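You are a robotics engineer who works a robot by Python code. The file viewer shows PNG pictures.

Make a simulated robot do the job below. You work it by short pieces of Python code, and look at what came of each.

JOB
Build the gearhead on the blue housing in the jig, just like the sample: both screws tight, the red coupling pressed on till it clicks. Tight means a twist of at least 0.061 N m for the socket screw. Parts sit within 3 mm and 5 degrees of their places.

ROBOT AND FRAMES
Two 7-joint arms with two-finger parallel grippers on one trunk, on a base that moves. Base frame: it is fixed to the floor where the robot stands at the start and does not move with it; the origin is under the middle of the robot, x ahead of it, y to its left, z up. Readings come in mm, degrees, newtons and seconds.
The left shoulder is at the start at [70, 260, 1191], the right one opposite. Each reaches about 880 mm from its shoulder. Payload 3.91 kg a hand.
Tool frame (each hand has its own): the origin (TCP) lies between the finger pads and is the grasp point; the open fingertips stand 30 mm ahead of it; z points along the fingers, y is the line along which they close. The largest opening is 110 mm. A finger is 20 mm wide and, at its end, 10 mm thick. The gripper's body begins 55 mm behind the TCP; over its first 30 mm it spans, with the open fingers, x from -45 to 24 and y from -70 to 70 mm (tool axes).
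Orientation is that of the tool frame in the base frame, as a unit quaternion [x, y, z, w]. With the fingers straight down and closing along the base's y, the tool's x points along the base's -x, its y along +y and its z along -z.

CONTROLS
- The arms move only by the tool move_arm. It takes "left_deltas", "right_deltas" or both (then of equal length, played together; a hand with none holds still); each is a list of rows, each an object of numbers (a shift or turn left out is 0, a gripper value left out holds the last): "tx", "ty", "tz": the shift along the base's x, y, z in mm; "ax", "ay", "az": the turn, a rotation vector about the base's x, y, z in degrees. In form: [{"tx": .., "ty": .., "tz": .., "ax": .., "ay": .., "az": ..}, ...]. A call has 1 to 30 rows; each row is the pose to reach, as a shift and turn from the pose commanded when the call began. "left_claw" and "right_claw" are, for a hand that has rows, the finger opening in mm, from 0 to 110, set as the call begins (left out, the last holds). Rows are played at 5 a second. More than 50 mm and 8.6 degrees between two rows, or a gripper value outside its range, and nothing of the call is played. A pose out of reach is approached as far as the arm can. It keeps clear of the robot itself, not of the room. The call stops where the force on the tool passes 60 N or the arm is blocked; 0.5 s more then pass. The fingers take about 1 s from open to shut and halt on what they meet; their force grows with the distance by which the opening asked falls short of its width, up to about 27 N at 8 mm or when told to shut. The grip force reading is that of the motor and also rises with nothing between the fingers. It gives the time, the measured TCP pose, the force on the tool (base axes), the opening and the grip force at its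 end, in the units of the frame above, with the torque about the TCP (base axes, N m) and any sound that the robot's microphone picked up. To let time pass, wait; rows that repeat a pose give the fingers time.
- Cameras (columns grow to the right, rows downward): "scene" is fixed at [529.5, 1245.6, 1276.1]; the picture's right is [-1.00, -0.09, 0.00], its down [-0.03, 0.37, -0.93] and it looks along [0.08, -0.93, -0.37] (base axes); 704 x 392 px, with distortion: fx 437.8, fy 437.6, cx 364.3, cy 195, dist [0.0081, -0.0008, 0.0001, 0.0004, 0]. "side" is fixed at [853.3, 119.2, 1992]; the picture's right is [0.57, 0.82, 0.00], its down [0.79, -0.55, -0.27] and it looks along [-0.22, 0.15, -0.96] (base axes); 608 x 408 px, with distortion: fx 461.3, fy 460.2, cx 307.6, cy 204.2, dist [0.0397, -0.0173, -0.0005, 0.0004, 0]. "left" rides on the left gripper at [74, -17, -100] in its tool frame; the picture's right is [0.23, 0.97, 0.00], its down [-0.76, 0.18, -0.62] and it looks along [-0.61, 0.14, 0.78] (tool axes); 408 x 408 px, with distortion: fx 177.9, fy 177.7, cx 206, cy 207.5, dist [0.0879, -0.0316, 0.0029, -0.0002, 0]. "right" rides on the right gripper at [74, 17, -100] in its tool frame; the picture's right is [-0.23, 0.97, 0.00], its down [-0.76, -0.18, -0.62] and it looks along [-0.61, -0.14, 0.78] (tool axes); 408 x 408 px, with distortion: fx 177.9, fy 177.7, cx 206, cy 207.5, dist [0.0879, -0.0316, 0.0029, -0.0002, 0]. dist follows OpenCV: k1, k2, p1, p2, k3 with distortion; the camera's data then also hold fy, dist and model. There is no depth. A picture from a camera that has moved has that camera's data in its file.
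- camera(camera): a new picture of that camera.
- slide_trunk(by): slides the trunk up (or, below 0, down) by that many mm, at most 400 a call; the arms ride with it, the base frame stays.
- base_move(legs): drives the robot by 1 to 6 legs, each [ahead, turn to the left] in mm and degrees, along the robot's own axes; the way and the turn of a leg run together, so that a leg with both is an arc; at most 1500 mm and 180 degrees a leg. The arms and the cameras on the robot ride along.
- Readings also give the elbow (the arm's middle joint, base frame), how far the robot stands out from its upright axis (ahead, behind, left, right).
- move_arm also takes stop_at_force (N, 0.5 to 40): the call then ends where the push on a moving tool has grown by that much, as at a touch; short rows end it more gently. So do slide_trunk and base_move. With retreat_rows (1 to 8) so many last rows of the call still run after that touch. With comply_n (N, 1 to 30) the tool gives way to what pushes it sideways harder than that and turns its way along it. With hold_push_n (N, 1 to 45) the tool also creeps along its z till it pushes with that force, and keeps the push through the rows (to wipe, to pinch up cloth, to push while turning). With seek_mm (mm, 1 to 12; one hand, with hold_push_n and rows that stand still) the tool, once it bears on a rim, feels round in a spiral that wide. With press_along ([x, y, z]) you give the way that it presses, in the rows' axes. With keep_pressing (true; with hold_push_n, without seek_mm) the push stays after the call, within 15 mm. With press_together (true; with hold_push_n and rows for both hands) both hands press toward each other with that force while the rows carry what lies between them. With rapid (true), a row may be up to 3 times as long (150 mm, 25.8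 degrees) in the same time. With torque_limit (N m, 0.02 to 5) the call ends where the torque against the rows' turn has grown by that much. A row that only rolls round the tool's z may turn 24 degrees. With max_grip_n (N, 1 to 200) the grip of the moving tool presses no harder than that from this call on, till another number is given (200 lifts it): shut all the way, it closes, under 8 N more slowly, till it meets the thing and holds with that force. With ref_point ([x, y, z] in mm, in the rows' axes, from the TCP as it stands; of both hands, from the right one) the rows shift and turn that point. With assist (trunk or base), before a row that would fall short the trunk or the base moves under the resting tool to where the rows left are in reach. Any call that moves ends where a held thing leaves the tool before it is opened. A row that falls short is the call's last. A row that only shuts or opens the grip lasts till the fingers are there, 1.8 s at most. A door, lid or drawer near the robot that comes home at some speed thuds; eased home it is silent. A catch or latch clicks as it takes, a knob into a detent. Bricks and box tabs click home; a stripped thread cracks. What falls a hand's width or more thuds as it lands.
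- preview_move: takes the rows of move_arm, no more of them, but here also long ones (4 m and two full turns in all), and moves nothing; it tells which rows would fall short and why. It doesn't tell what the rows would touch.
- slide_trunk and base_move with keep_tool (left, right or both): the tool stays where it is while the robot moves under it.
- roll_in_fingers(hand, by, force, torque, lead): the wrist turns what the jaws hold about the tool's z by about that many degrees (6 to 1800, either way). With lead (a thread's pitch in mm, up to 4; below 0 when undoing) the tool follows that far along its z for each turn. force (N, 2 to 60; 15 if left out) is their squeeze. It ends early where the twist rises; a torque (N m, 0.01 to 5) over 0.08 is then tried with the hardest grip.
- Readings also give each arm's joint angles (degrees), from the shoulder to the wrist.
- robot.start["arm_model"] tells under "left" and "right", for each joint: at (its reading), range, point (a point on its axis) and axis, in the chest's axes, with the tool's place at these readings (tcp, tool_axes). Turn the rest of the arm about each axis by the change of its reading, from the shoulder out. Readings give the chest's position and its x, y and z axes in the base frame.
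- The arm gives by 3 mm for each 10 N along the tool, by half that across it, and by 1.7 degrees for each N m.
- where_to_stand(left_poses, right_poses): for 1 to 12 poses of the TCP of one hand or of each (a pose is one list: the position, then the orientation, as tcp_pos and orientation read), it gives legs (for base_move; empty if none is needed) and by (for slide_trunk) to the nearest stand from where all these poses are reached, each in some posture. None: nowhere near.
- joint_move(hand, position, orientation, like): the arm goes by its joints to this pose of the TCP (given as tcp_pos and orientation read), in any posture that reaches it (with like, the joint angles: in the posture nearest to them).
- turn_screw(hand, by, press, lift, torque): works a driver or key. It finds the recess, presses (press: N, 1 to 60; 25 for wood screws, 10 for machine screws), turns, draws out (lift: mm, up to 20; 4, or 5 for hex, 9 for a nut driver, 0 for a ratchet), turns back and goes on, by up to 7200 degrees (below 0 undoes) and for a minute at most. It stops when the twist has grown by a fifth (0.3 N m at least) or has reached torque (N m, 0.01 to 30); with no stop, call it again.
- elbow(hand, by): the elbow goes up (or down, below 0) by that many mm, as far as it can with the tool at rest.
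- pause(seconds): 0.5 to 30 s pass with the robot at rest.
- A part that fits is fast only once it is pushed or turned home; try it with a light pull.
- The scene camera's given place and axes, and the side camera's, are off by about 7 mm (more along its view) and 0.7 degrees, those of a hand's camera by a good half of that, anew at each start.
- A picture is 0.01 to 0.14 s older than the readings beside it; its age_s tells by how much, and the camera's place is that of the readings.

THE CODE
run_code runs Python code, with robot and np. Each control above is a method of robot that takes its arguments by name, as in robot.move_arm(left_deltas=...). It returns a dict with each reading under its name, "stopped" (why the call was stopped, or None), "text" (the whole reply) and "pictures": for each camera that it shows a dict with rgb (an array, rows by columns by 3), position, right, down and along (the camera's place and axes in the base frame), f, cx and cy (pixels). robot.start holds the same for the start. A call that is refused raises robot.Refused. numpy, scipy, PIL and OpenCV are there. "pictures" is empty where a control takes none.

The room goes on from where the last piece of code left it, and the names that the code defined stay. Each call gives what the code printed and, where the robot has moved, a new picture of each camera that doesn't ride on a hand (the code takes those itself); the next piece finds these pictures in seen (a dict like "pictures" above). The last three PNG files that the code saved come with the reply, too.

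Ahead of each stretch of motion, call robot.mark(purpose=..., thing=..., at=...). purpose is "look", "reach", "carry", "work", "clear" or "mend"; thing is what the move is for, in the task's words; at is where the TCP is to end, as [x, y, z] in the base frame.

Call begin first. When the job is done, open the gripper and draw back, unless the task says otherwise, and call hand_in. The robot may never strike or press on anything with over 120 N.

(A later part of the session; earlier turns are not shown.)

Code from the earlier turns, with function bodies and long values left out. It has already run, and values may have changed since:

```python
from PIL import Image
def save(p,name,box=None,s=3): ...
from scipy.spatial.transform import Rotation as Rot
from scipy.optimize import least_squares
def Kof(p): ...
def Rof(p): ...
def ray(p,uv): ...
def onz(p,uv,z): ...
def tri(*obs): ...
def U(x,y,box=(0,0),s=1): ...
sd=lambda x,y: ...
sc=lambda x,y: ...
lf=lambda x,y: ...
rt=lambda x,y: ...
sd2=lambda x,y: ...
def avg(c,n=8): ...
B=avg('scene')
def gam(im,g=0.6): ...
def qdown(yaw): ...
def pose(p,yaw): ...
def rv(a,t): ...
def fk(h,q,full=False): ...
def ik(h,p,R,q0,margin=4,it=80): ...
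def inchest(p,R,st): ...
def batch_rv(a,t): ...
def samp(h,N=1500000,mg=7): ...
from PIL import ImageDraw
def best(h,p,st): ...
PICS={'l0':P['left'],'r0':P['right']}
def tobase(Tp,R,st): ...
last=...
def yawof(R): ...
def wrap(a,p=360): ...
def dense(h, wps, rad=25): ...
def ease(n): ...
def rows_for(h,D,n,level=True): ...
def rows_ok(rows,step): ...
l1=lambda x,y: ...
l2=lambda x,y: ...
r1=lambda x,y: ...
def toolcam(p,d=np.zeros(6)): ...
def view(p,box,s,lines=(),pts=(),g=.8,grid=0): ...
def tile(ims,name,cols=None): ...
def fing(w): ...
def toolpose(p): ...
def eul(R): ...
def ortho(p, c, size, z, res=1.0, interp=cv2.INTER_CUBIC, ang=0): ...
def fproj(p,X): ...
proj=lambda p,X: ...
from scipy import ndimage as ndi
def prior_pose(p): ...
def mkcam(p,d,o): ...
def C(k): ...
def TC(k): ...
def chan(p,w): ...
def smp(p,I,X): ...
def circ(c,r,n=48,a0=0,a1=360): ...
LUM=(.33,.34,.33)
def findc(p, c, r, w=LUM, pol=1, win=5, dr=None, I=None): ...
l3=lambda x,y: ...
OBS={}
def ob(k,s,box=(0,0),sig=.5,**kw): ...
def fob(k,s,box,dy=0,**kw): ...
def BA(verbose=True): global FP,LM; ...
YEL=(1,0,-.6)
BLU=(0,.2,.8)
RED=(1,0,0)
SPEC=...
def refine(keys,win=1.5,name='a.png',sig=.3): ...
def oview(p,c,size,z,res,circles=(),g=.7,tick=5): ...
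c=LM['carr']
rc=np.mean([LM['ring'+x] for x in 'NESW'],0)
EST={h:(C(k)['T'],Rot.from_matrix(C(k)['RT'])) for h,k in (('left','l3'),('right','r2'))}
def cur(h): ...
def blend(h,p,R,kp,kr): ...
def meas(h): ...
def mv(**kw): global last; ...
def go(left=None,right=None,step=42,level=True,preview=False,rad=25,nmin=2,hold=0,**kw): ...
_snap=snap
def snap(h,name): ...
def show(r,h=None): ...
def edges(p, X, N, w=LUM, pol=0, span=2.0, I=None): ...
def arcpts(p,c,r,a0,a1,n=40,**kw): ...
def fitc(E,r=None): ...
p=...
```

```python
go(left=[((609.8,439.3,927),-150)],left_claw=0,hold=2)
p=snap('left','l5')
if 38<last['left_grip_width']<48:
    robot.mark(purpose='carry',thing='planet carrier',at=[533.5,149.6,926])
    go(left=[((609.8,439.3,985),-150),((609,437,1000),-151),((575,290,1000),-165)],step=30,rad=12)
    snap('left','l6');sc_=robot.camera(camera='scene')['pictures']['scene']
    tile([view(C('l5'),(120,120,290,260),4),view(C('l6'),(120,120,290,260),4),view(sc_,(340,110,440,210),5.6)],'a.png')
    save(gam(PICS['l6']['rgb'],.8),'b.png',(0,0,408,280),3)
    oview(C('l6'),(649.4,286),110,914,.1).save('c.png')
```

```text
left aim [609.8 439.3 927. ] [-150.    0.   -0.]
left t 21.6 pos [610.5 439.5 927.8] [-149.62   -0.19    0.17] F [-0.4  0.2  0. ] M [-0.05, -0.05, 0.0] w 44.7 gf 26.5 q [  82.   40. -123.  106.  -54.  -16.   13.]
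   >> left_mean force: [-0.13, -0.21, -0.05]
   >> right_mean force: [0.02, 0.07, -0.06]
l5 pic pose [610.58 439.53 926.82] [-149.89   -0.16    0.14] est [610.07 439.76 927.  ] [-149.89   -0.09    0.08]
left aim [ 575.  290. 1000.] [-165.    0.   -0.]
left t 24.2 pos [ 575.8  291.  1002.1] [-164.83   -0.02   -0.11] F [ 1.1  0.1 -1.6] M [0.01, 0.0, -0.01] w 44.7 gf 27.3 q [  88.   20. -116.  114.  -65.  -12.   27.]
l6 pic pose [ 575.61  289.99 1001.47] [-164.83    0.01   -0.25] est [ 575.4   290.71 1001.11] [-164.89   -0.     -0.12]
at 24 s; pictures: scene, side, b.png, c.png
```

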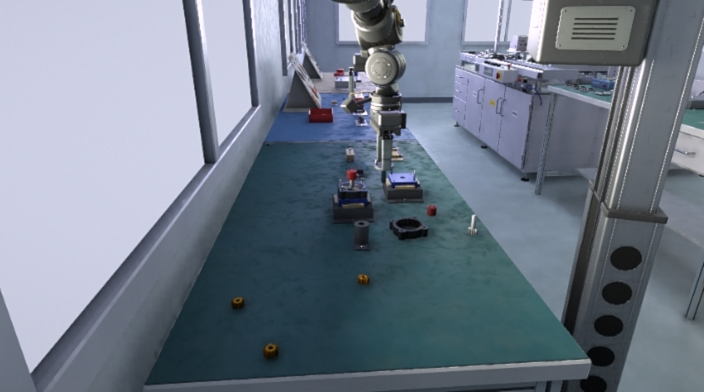

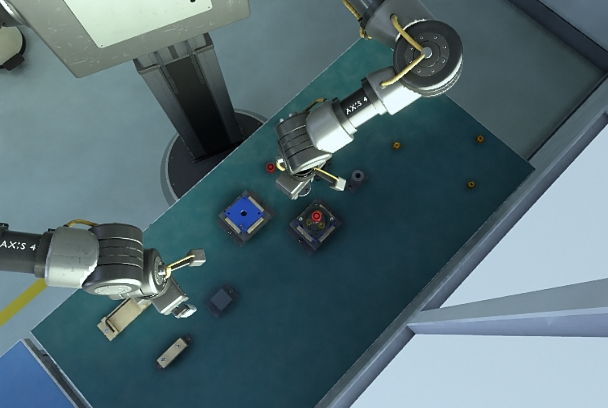

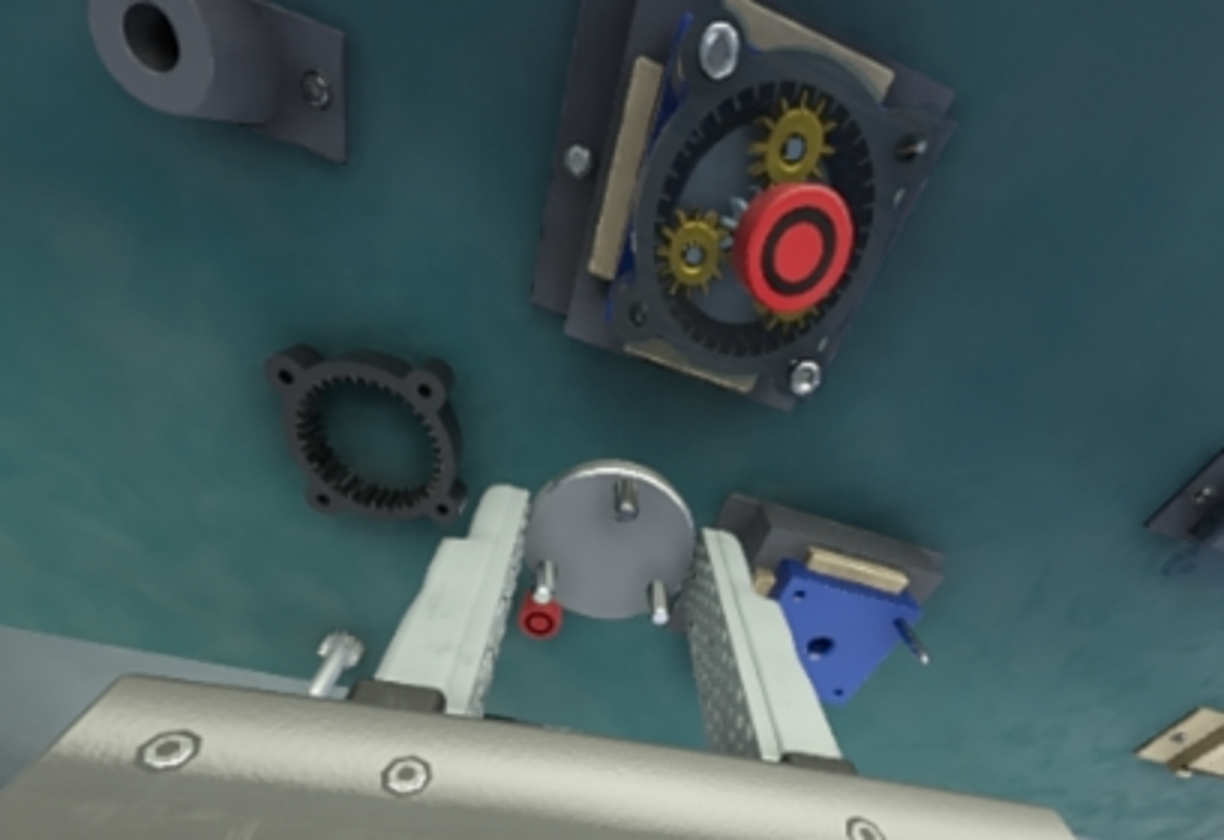

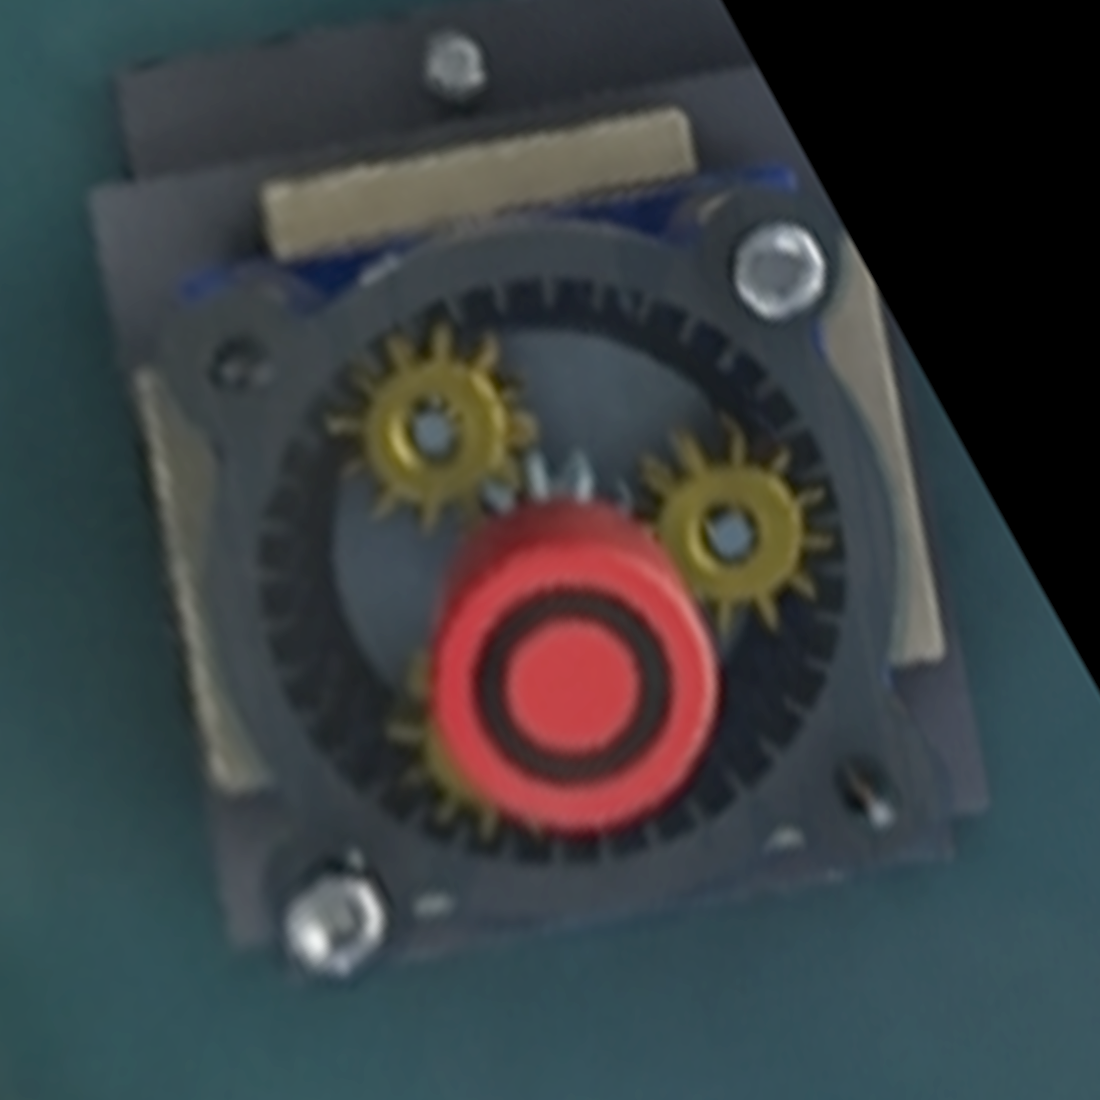

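```python
refine([('l6',n) for n in ('ringN','ringE','ringS','ringW','coup','stop','hSW','hNE')],name='b.png')
for k in list(OBS):
    if k[1]=='hc': del OBS[k]
BA(['l6'])
HC=(LM['hNE']+LM['hSW'])/2;d=LM['hNE']-LM['hSW'];print(HC,np.linalg.norm(d),np.degrees(np.arctan2(d[1],d[0])))
for k in ('l5','l6'):
    E=arcpts(TC(k),np.array([0,0,25.]),22.5,120,240,60,pol=-1,span=2.5);print(k,fitc(E,22.5))
tile([view(TC('l5'),(150,130,260,240),5,[circ((0,0,25),22.5)]),view(TC('l6'),(150,130,260,240),5,[circ((0,0,25),22.5)]),view(sc_,(355,140,415,200),9)],'a.png')
tile([oview(C('l6'),HC,100,HC[2],.15,[(HC,5),(HC,36.75)]),oview(C('l6'),(670,316),24,923,.04),oview(C('l6'),(629,256),24,923,.04)],'c.png')
```

```text
l6 [ 0.05 -0.18  0.01 -0.02  0.01  0.03] {'coup': 0.14, 'hNE': 0.1, 'hSW': 0.12, 'ringE': 0.01, 'ringN': 0.14, 'ringS': 0.05, 'ringW': 0.23, 'stop': 0.06}
fingers [-0.27  0.19 -0.03  0.42 -0.2  -0.25  0.22  0.01  0.26 -0.33 -0.16 -0.11 -0.37  0.26  0.17 -0.25 -0.15  0.17  0.24 -0.14  0.01 -0.15 -0.1   0.11]
CAL {'left': array([-0.99,  0.92,  2.8 , -0.47,  0.44,  0.16]), 'right': array([-2.41,  0.68,  9.34, -0.3 , -0.  ,  0.3 ])} [ 0.89 -0.27 -0.08] 
sd [0.52 0.34 0.92 0.1  0.09 0.08 0.61 0.34 0.9  0.14 0.1  0.1  0.26 0.71 0.11]
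carr [610.18 439.55 902.23]; coup [459.21 273.96 870.22]; cov [673.89  -7.35 873.52]; hNE [553.81 180.44 896.82]; hSW [512.82 119.92 897.12]; p1 [591.36 583.53 862.41]; p3 [784.39 674.96 863.98]; ringE [548.67 361.03 869.88]; ringN [527.79 408.35 869.77]; ringS [501.07 340.1  869.59]; ringW [480.23 387.56 869.51]; stop [649.53 284.77 956.8 ]
[533.31 150.18 896.97] 73.09987406817659 55.89041264361614
l5 (array([ 0.07, -0.59, 25.  ]), 22.5, np.float64(0.15495045614379777))
l6 (array([ 0.11, -0.64, 25.  ]), 22.5, np.float64(0.1862773900299466))
at 24 s; pictures: b.png, a.png, c.png
```

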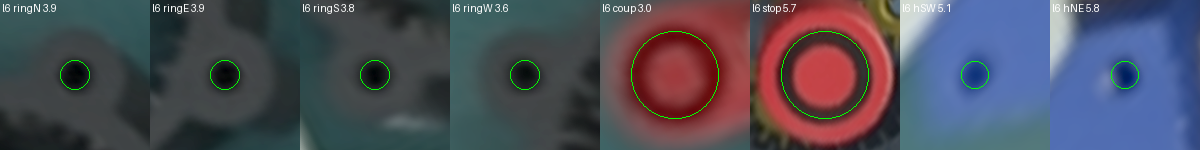

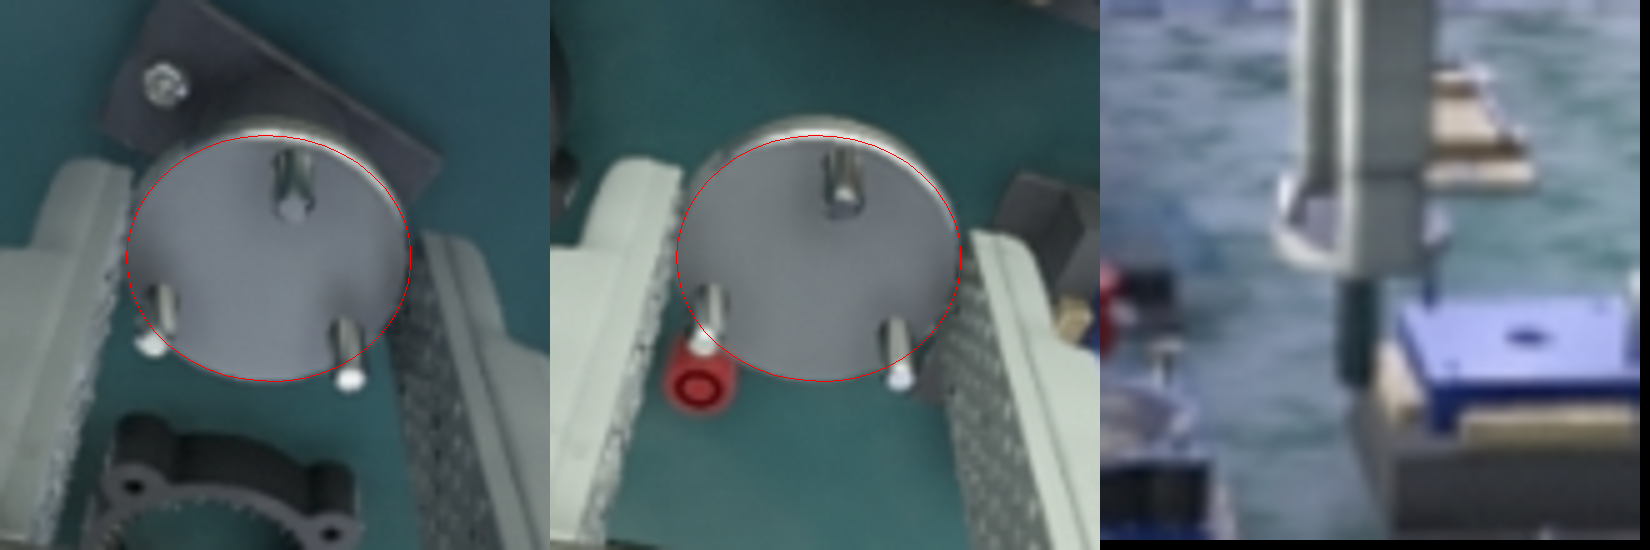

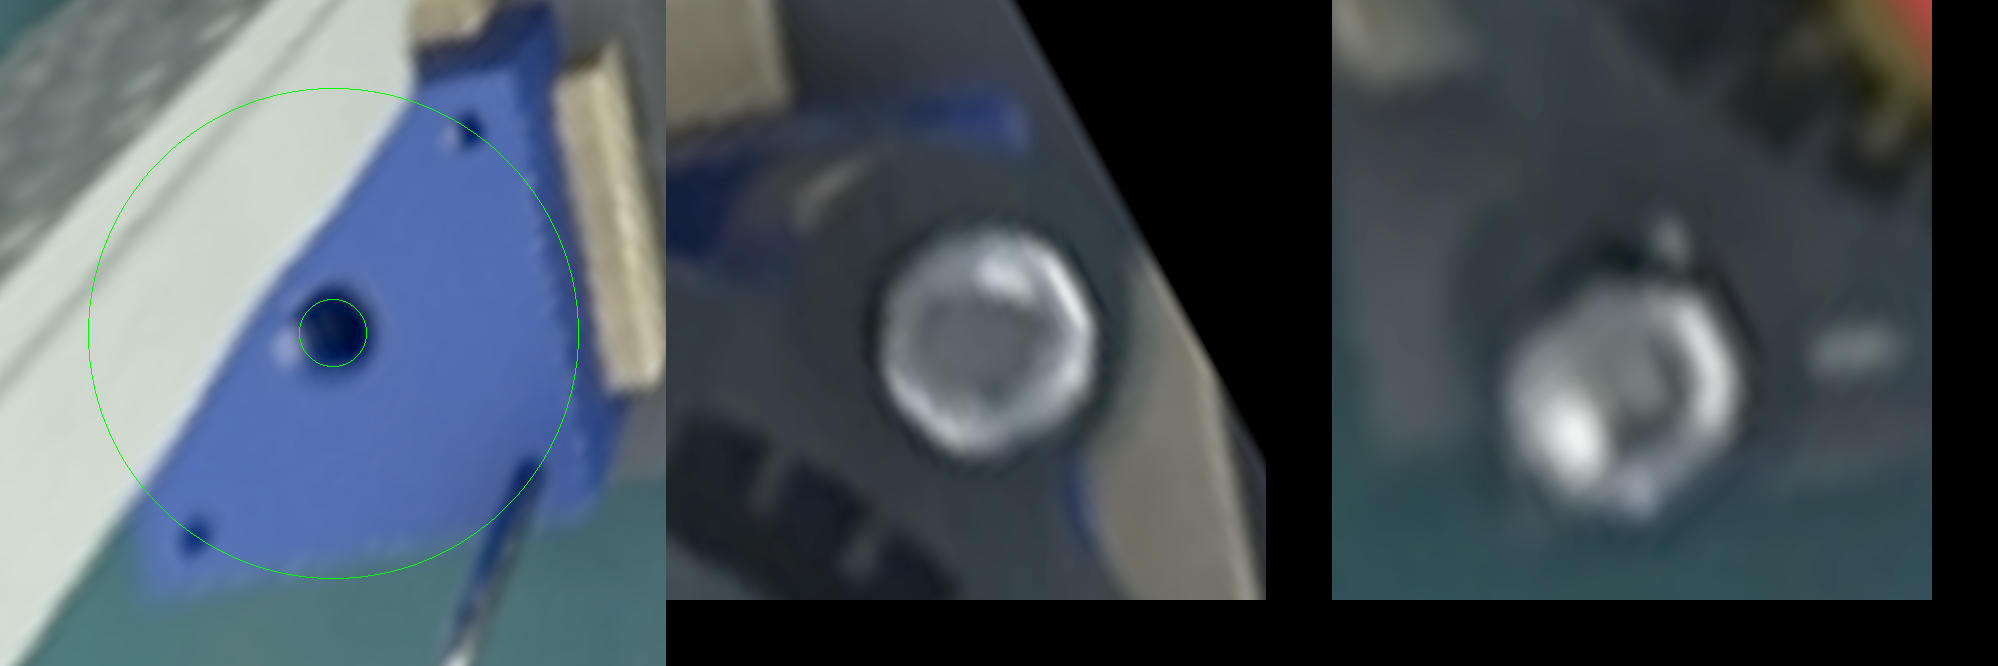

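```python
go(left=[((533.4,149.7,1000),-169),((533.4,149.7,971),-169)],step=35,rad=12)
p=snap('left','l7')
tile([view(p,(130,100,280,240),6),oview(p,HC,100,HC[2],.12,[(HC,5),(HC,6.5),(HC,36.6)])],'a.png')
```

```text
left aim [533.4 149.7 971. ] [-169.    0.   -0.]
left t 26.2 pos [533.9 148.6 972.2] [-168.86   -0.11    0.01] F [ 0.3 -0.2 -1.1] M [0.0, -0.02, -0.02] w 44.7 gf 27.1 q [  83.   -2. -115.   98.  -67.  -10.   32.]
l7 pic pose [533.41 147.79 971.36] [-169.06   -0.13   -0.04] est [533.52 149.1  971.47] [-168.97   -0.08   -0.01]
at 26 s; pictures: scene, side, a.png
```

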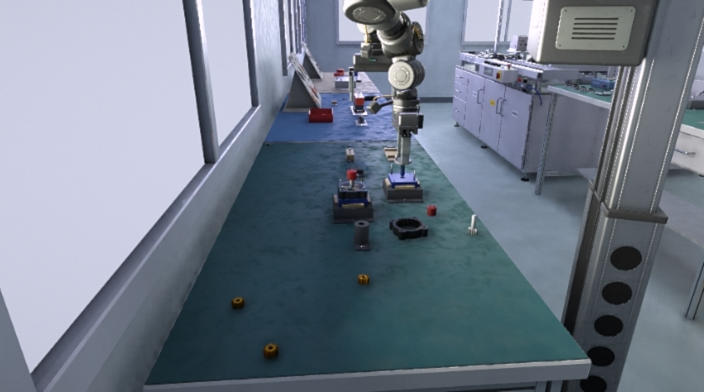

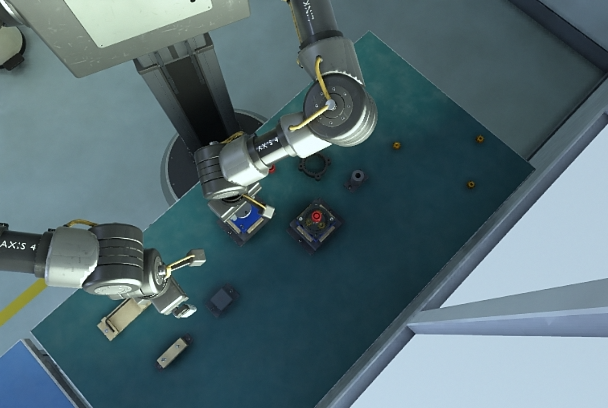

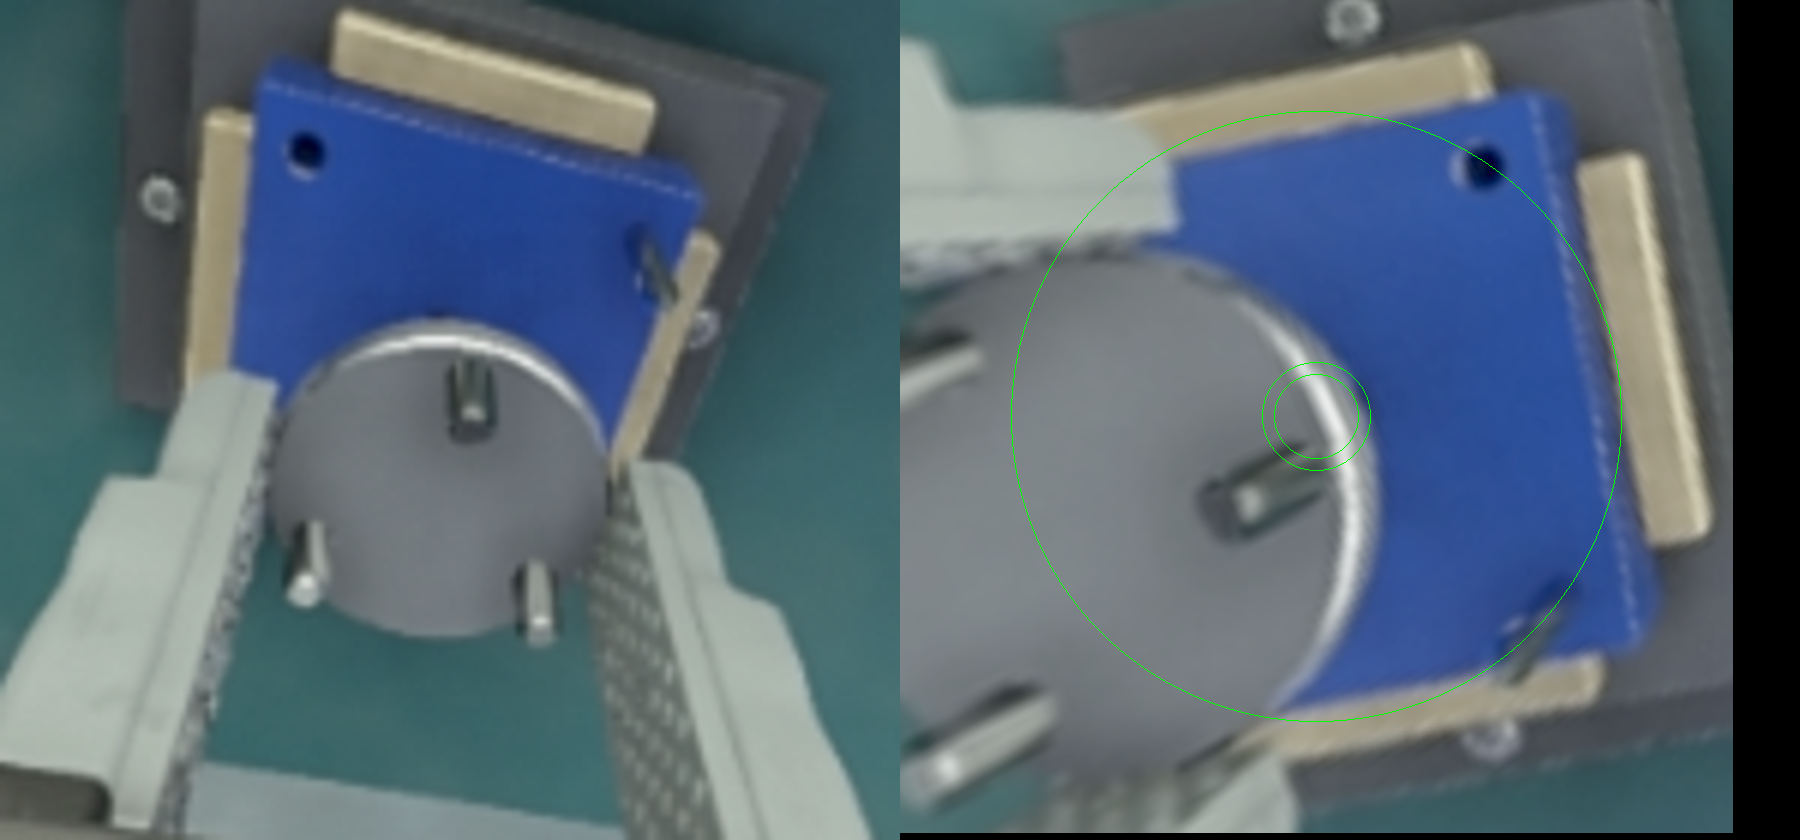

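```python
go(left=[((532.7,149.3,966),-169),((532.7,149.3,927.5),-169)],step=6,rad=2,stop_at_force=6)
p=snap('left','l8')
tile([view(p,(130,100,290,240),6),oview(p,HC,100,HC[2],.12,[(HC,36.6)])],'a.png')
```

```text
left aim [532.7 149.3 927.5] [-169.    0.   -0.]
left t 29.3 pos [533.5 148.6 929. ] [-168.98   -0.11    0.01] F [0.4 0.3 0.3] M [0.03, -0.01, 0.0] w 44.7 gf 27.7 q [  79.   -4. -118.   93.  -63.  -12.   28.]
   >> stopped in row 11 (left hand): the force on the tool changed by as much as was asked; the commanded pose now lies on the row's line, as far along as the tool got
STOPPED stopped in row 11 (left hand): the force on the tool changed by as much as was asked; the commanded pose now lies on the row's line, as far along as the tool got
l8 pic pose [531.86 149.82 929.41] [-169.1    -0.29    0.06] est [532.95 149.33 929.06] [-169.01   -0.17    0.03]
at 29 s; pictures: scene, side, a.png
```

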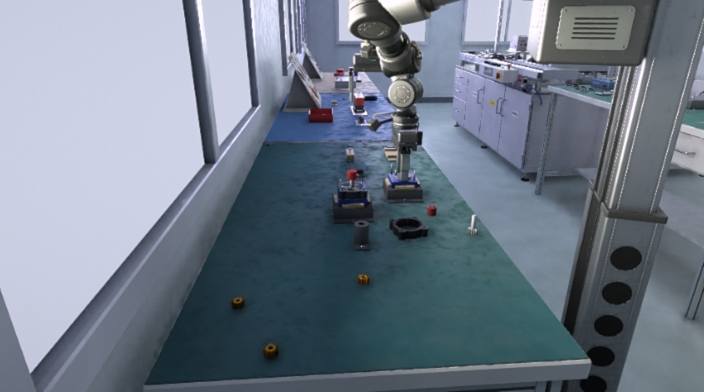

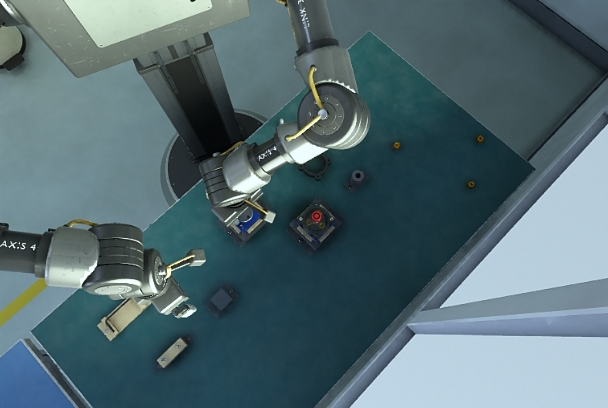

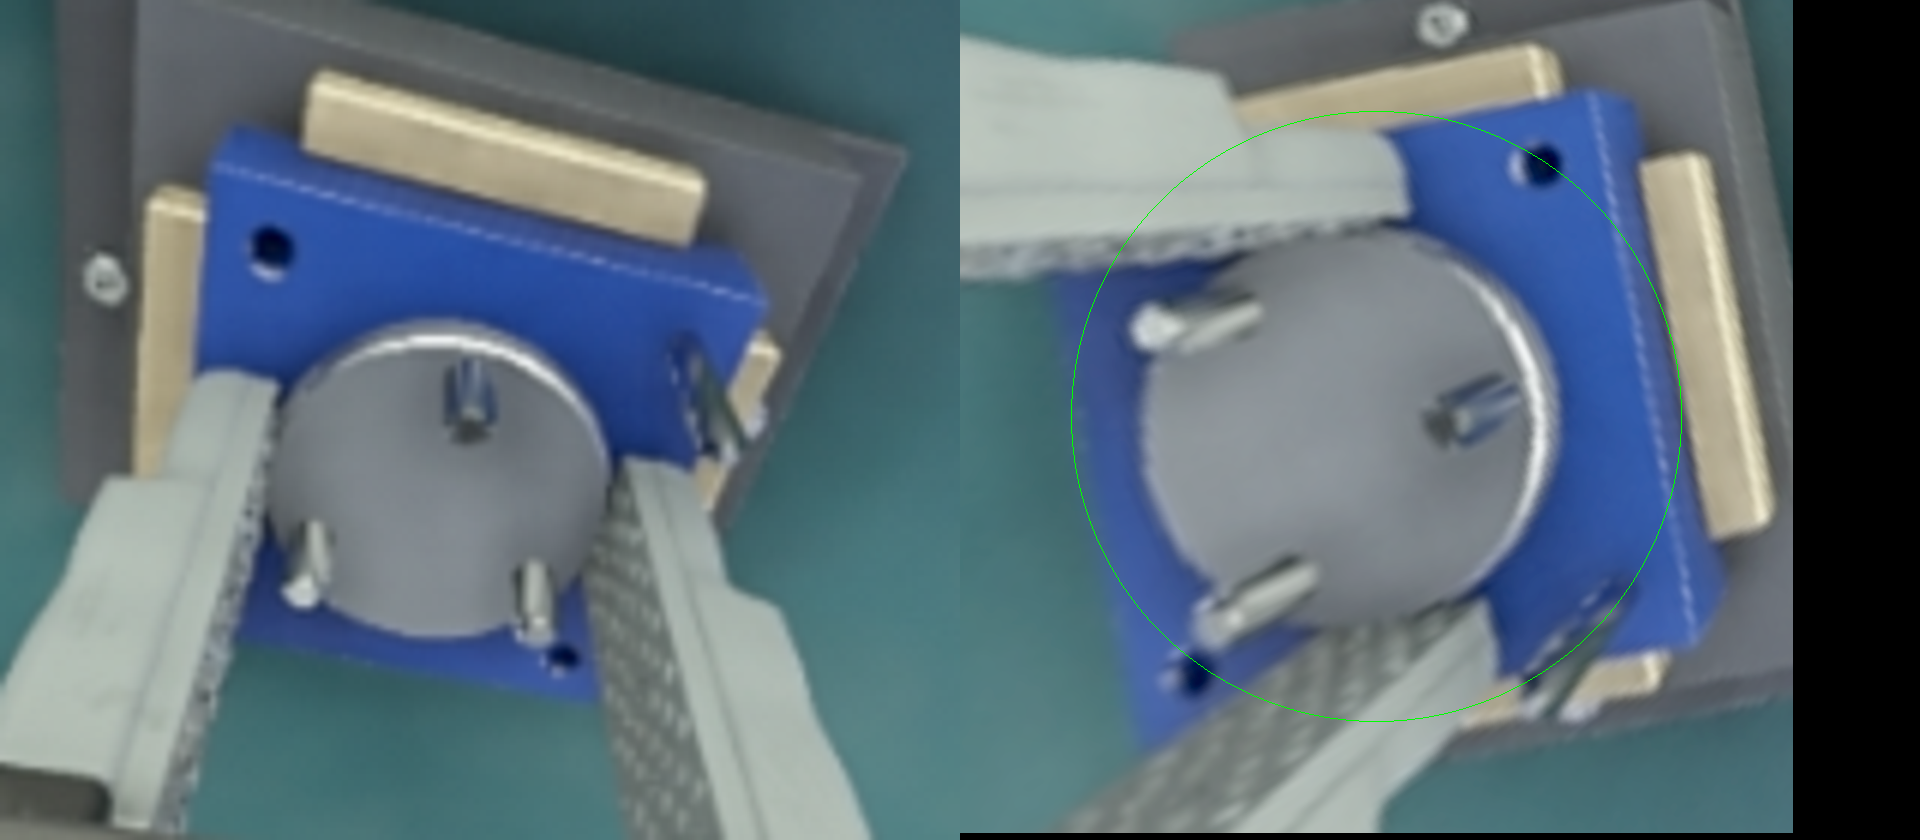

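```python
def go(left=None,right=None,step=42,level=True,preview=False,rad=25,nmin=2,hold=0,pre=0,**kw):
    D={h:dense(h,w,rad) for h,w in (('left',left),('right',right)) if w}
    for n in range(nmin,31-pre):
        RW={h+'_deltas':rows_for(h,D[h],n,level) for h in D}
        if all(rows_ok(x,step) for x in RW.values()): break
    else: raise Exception('too long')
    for k in RW: RW[k]=([{'tz':0.}]*pre+RW[k]+[RW[k][-1]]*hold)[:30]
    if preview or n>6:
        t=robot.preview_move(**RW)['text']
        if preview: print(n,t);return
        if 'every row is in reach' not in t: raise Exception(t)
    return mv(**RW,**kw)
robot.mark(purpose='clear',thing='planet carrier',at=[533,155,990])
go(left=[((532.9,149.3,975),-169),((532,158,990),-168)],pre=2,left_claw=92,step=30,rad=12)
p=snap('left','l9')
RC=np.mean([LM['ring'+x] for x in 'NESW'],0)
robot.mark(purpose='reach',thing='ring gear',at=[514,374,887])
go(left=[((RC[0],RC[1],985),-156.4),((RC[0],RC[1],925),-156.4)],rad=40)
q=snap('left','l10')
tile([oview(p,HC,100,898.3,.12,[(HC,36.6)]),oview(q,RC,100,RC[2],.12,[(RC,36.6)],.5)],'a.png')
```

```text
left aim [532. 158. 990.] [-168.    0.   -0.]
left t 31.4 pos [532.5 158.7 989.8] [-168.29    0.2    -0.25] F [-0.3  0.2 -0.4] M [0.04, 0.01, -0.01] w 91.7 gf 0.1 q [  85.   -1. -114.  102.  -68.   -9.   34.]
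l9 pic pose [532.17 157.85 990.23] [-168.35   -0.01   -0.26] est [532.06 158.41 989.98] [-168.17    0.04   -0.13]
left aim [514.44 374.26 925.  ] [-156.4    0.    -0. ]
left t 33.9 pos [513.3 375.4 924.8] [-156.35    0.27    0.18] F [ 0.  -0.5  0.4] M [-0.04, 0.0, 0.0] w 91.7 gf 0.0 q [  77.   30. -123.  120.  -60.  -28.   30.]
l10 pic pose [511.76 374.93 923.71] [-156.6     0.16    0.07] est [513.18 375.22 924.48] [-156.44    0.14    0.08]
at 34 s; pictures: scene, side, a.png
```

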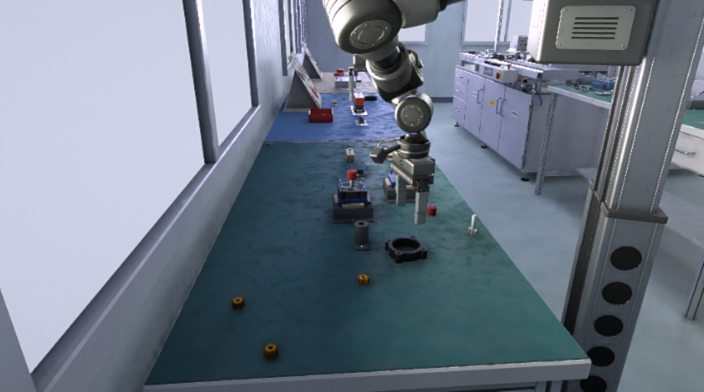

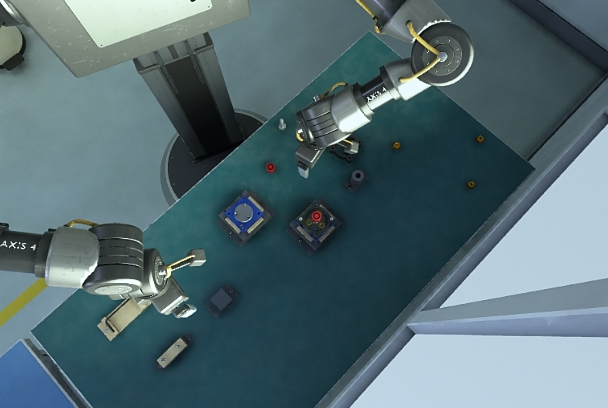

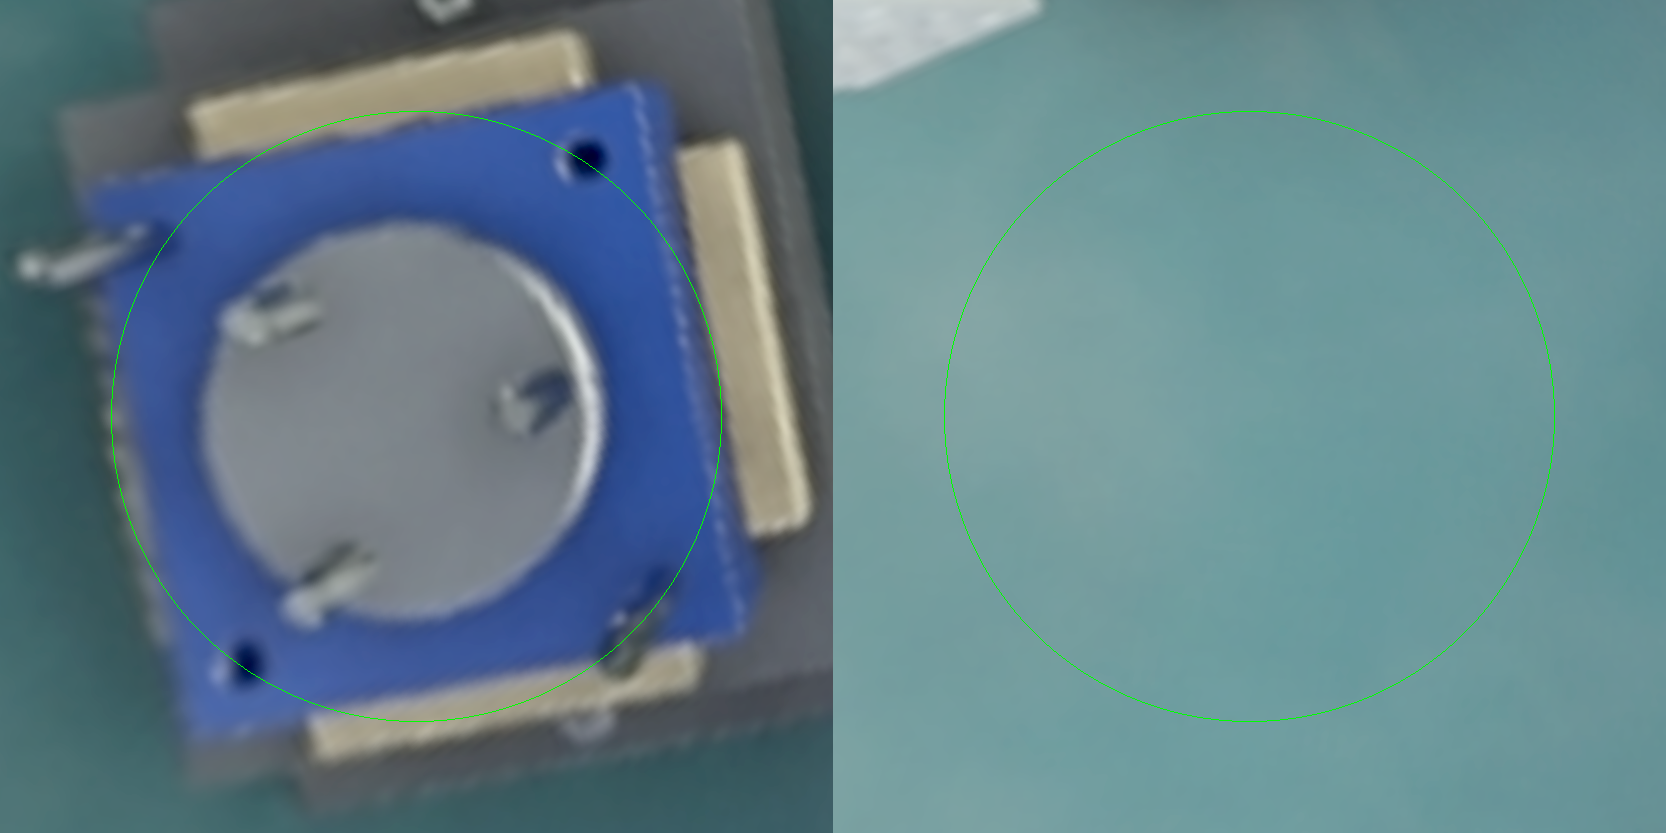

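```python
q2=_snap('left','l10b');print(np.abs(q2['rgb'].astype(float)-PICS['l10']['rgb']).max())
save(gam(q2['rgb'],.7),'a.png',(0,0,408,280),3)
save(gam(PICS['l9']['rgb'],.7),'b.png',(0,0,408,280),3)
s2=avg('scene',3)
print(onz(s2,(406,245),869.7)-onz(s2,U(591,562,(310,130),6),869.7)+RC)
tile([view(B,(220,130,500,370),3),view(s2,(220,130,500,370),3)],'c.png')
```

```text
26.0
noise 0.5366751295769614
[519.   474.74 869.69]
at 34 s; pictures: a.png, b.png, c.png
```

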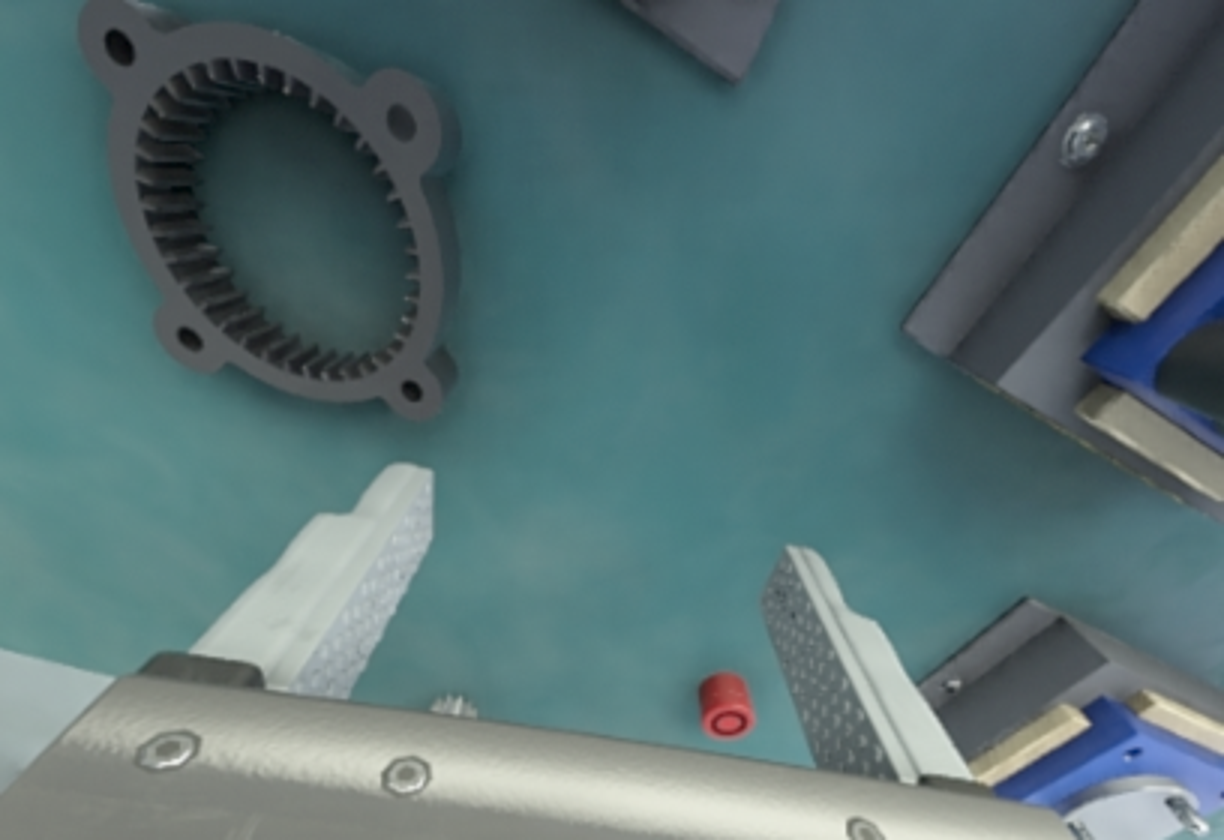

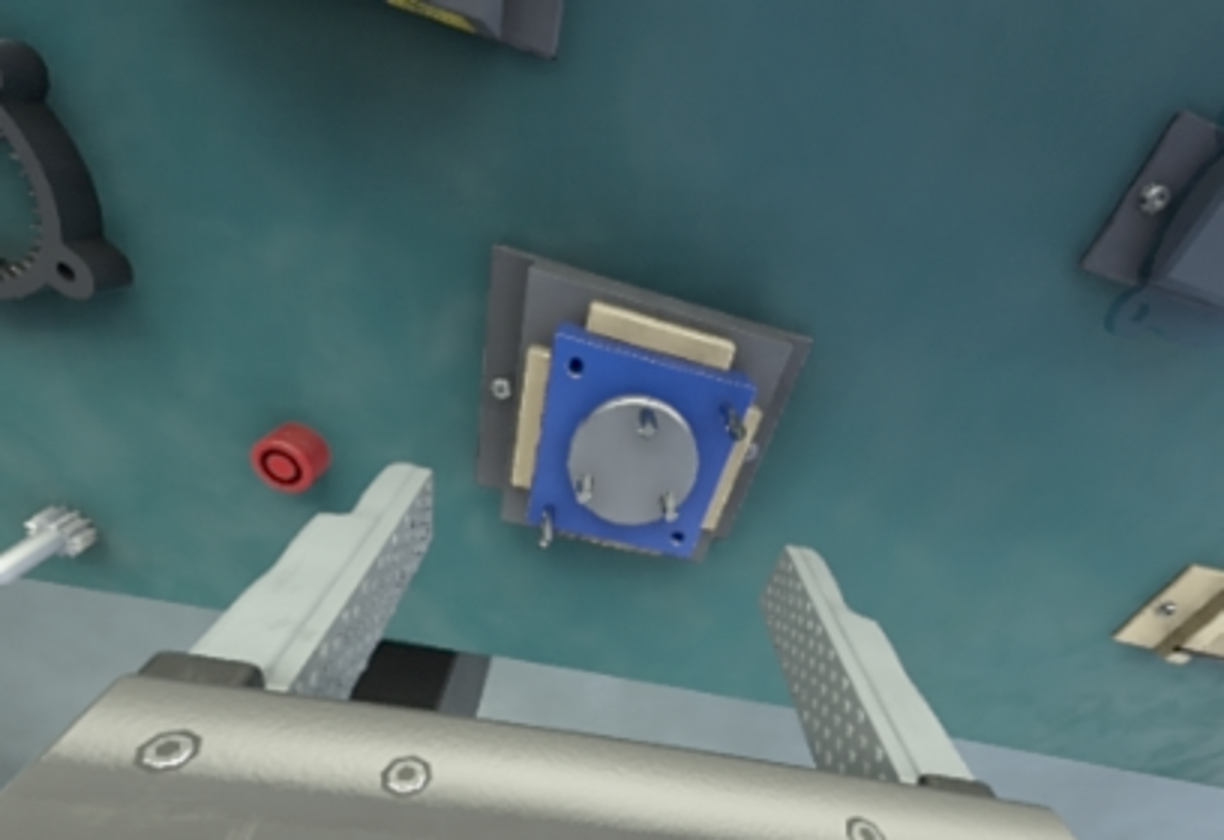

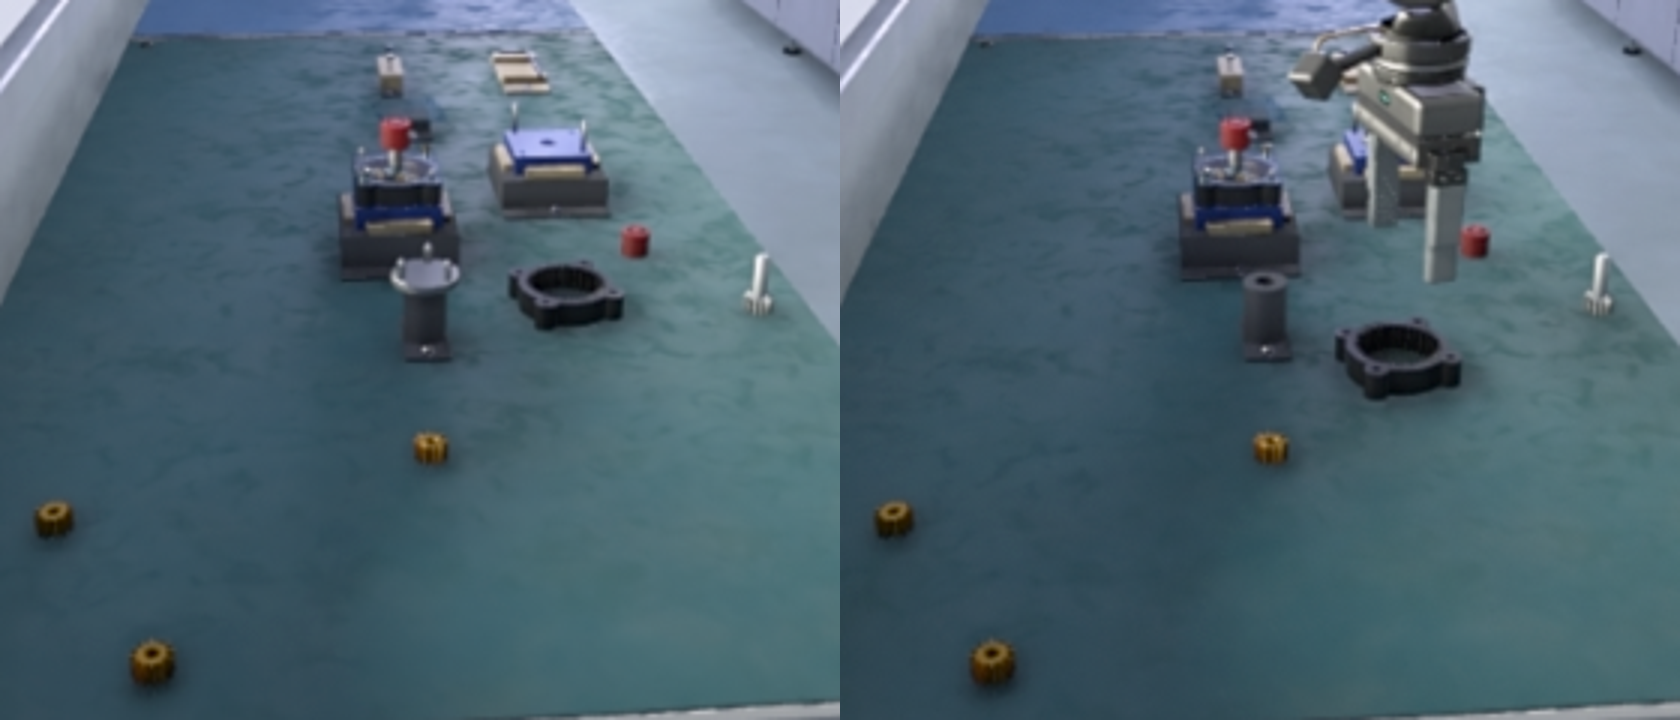

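```python
p=C('l10');H=[]
for n,xy in dict(N=(120,48),W=(190,338),S=(412,391),E=(402,122)).items():
    X,s=findc(p,onz(p,U(*xy,(0,0),3),870),2.3,win=1.5);H.append(X);OBS['l10','rg'+n]=(proj(p,X)[0],.3);LM['rg'+n]=X;SPEC['rg'+n]=(2.3,LUM,1);print(n,X,s)
def square(H,a0):
    H=np.array(H);c=H.mean(0);d=H-c;return c,np.linalg.norm(d[:,:2],axis=1),a0+wrap(np.degrees(np.arctan2(d[:,1],d[:,0]))-a0,90)
RC,rr,aa=square(H,68);print(RC,rr,aa);yw=aa.mean()-225
robot.mark(purpose='reach',thing='ring gear',at=[float(RC[0]),float(RC[1]),888])
go(left=[((RC[0],RC[1],922),yw),((RC[0],RC[1],888),yw)],rad=14,step=25)
p=snap('left','l11')
tile([view(p,(110,100,300,250),5),oview(p,RC,100,RC[2],.12,[(RC,36.6),(p['T'],35)],.5)],'a.png')
```

```text
N [532.36 504.99 870.  ] 3.314970169339125
W [485.36 483.49 870.  ] 3.4794328351784998
S [506.73 436.39 870.  ] 3.107203210802268
E [553.89 458.01 870.  ] 2.005330270577642
[519.58 470.72 870.  ] [36.57 36.53 36.66 36.59] [69.56 69.53 69.47 69.67]
left aim [519.58 470.72 888.  ] [-155.44    0.     -0.  ]
left t 36.3 pos [520.4 469.8 889.3] [-155.65    0.38    0.15] F [-0.8 -0.2 -0.3] M [-0.01, 0.01, 0.0] w 91.7 gf 0.1 q [  71.   47. -122.  116.  -52.  -30.    7.]
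l11 pic pose [519.77 469.36 888.56] [-155.71    0.33    0.11] est [519.87 470.35 888.56] [-155.59    0.23    0.09]
at 36 s; pictures: scene, side, a.png
```

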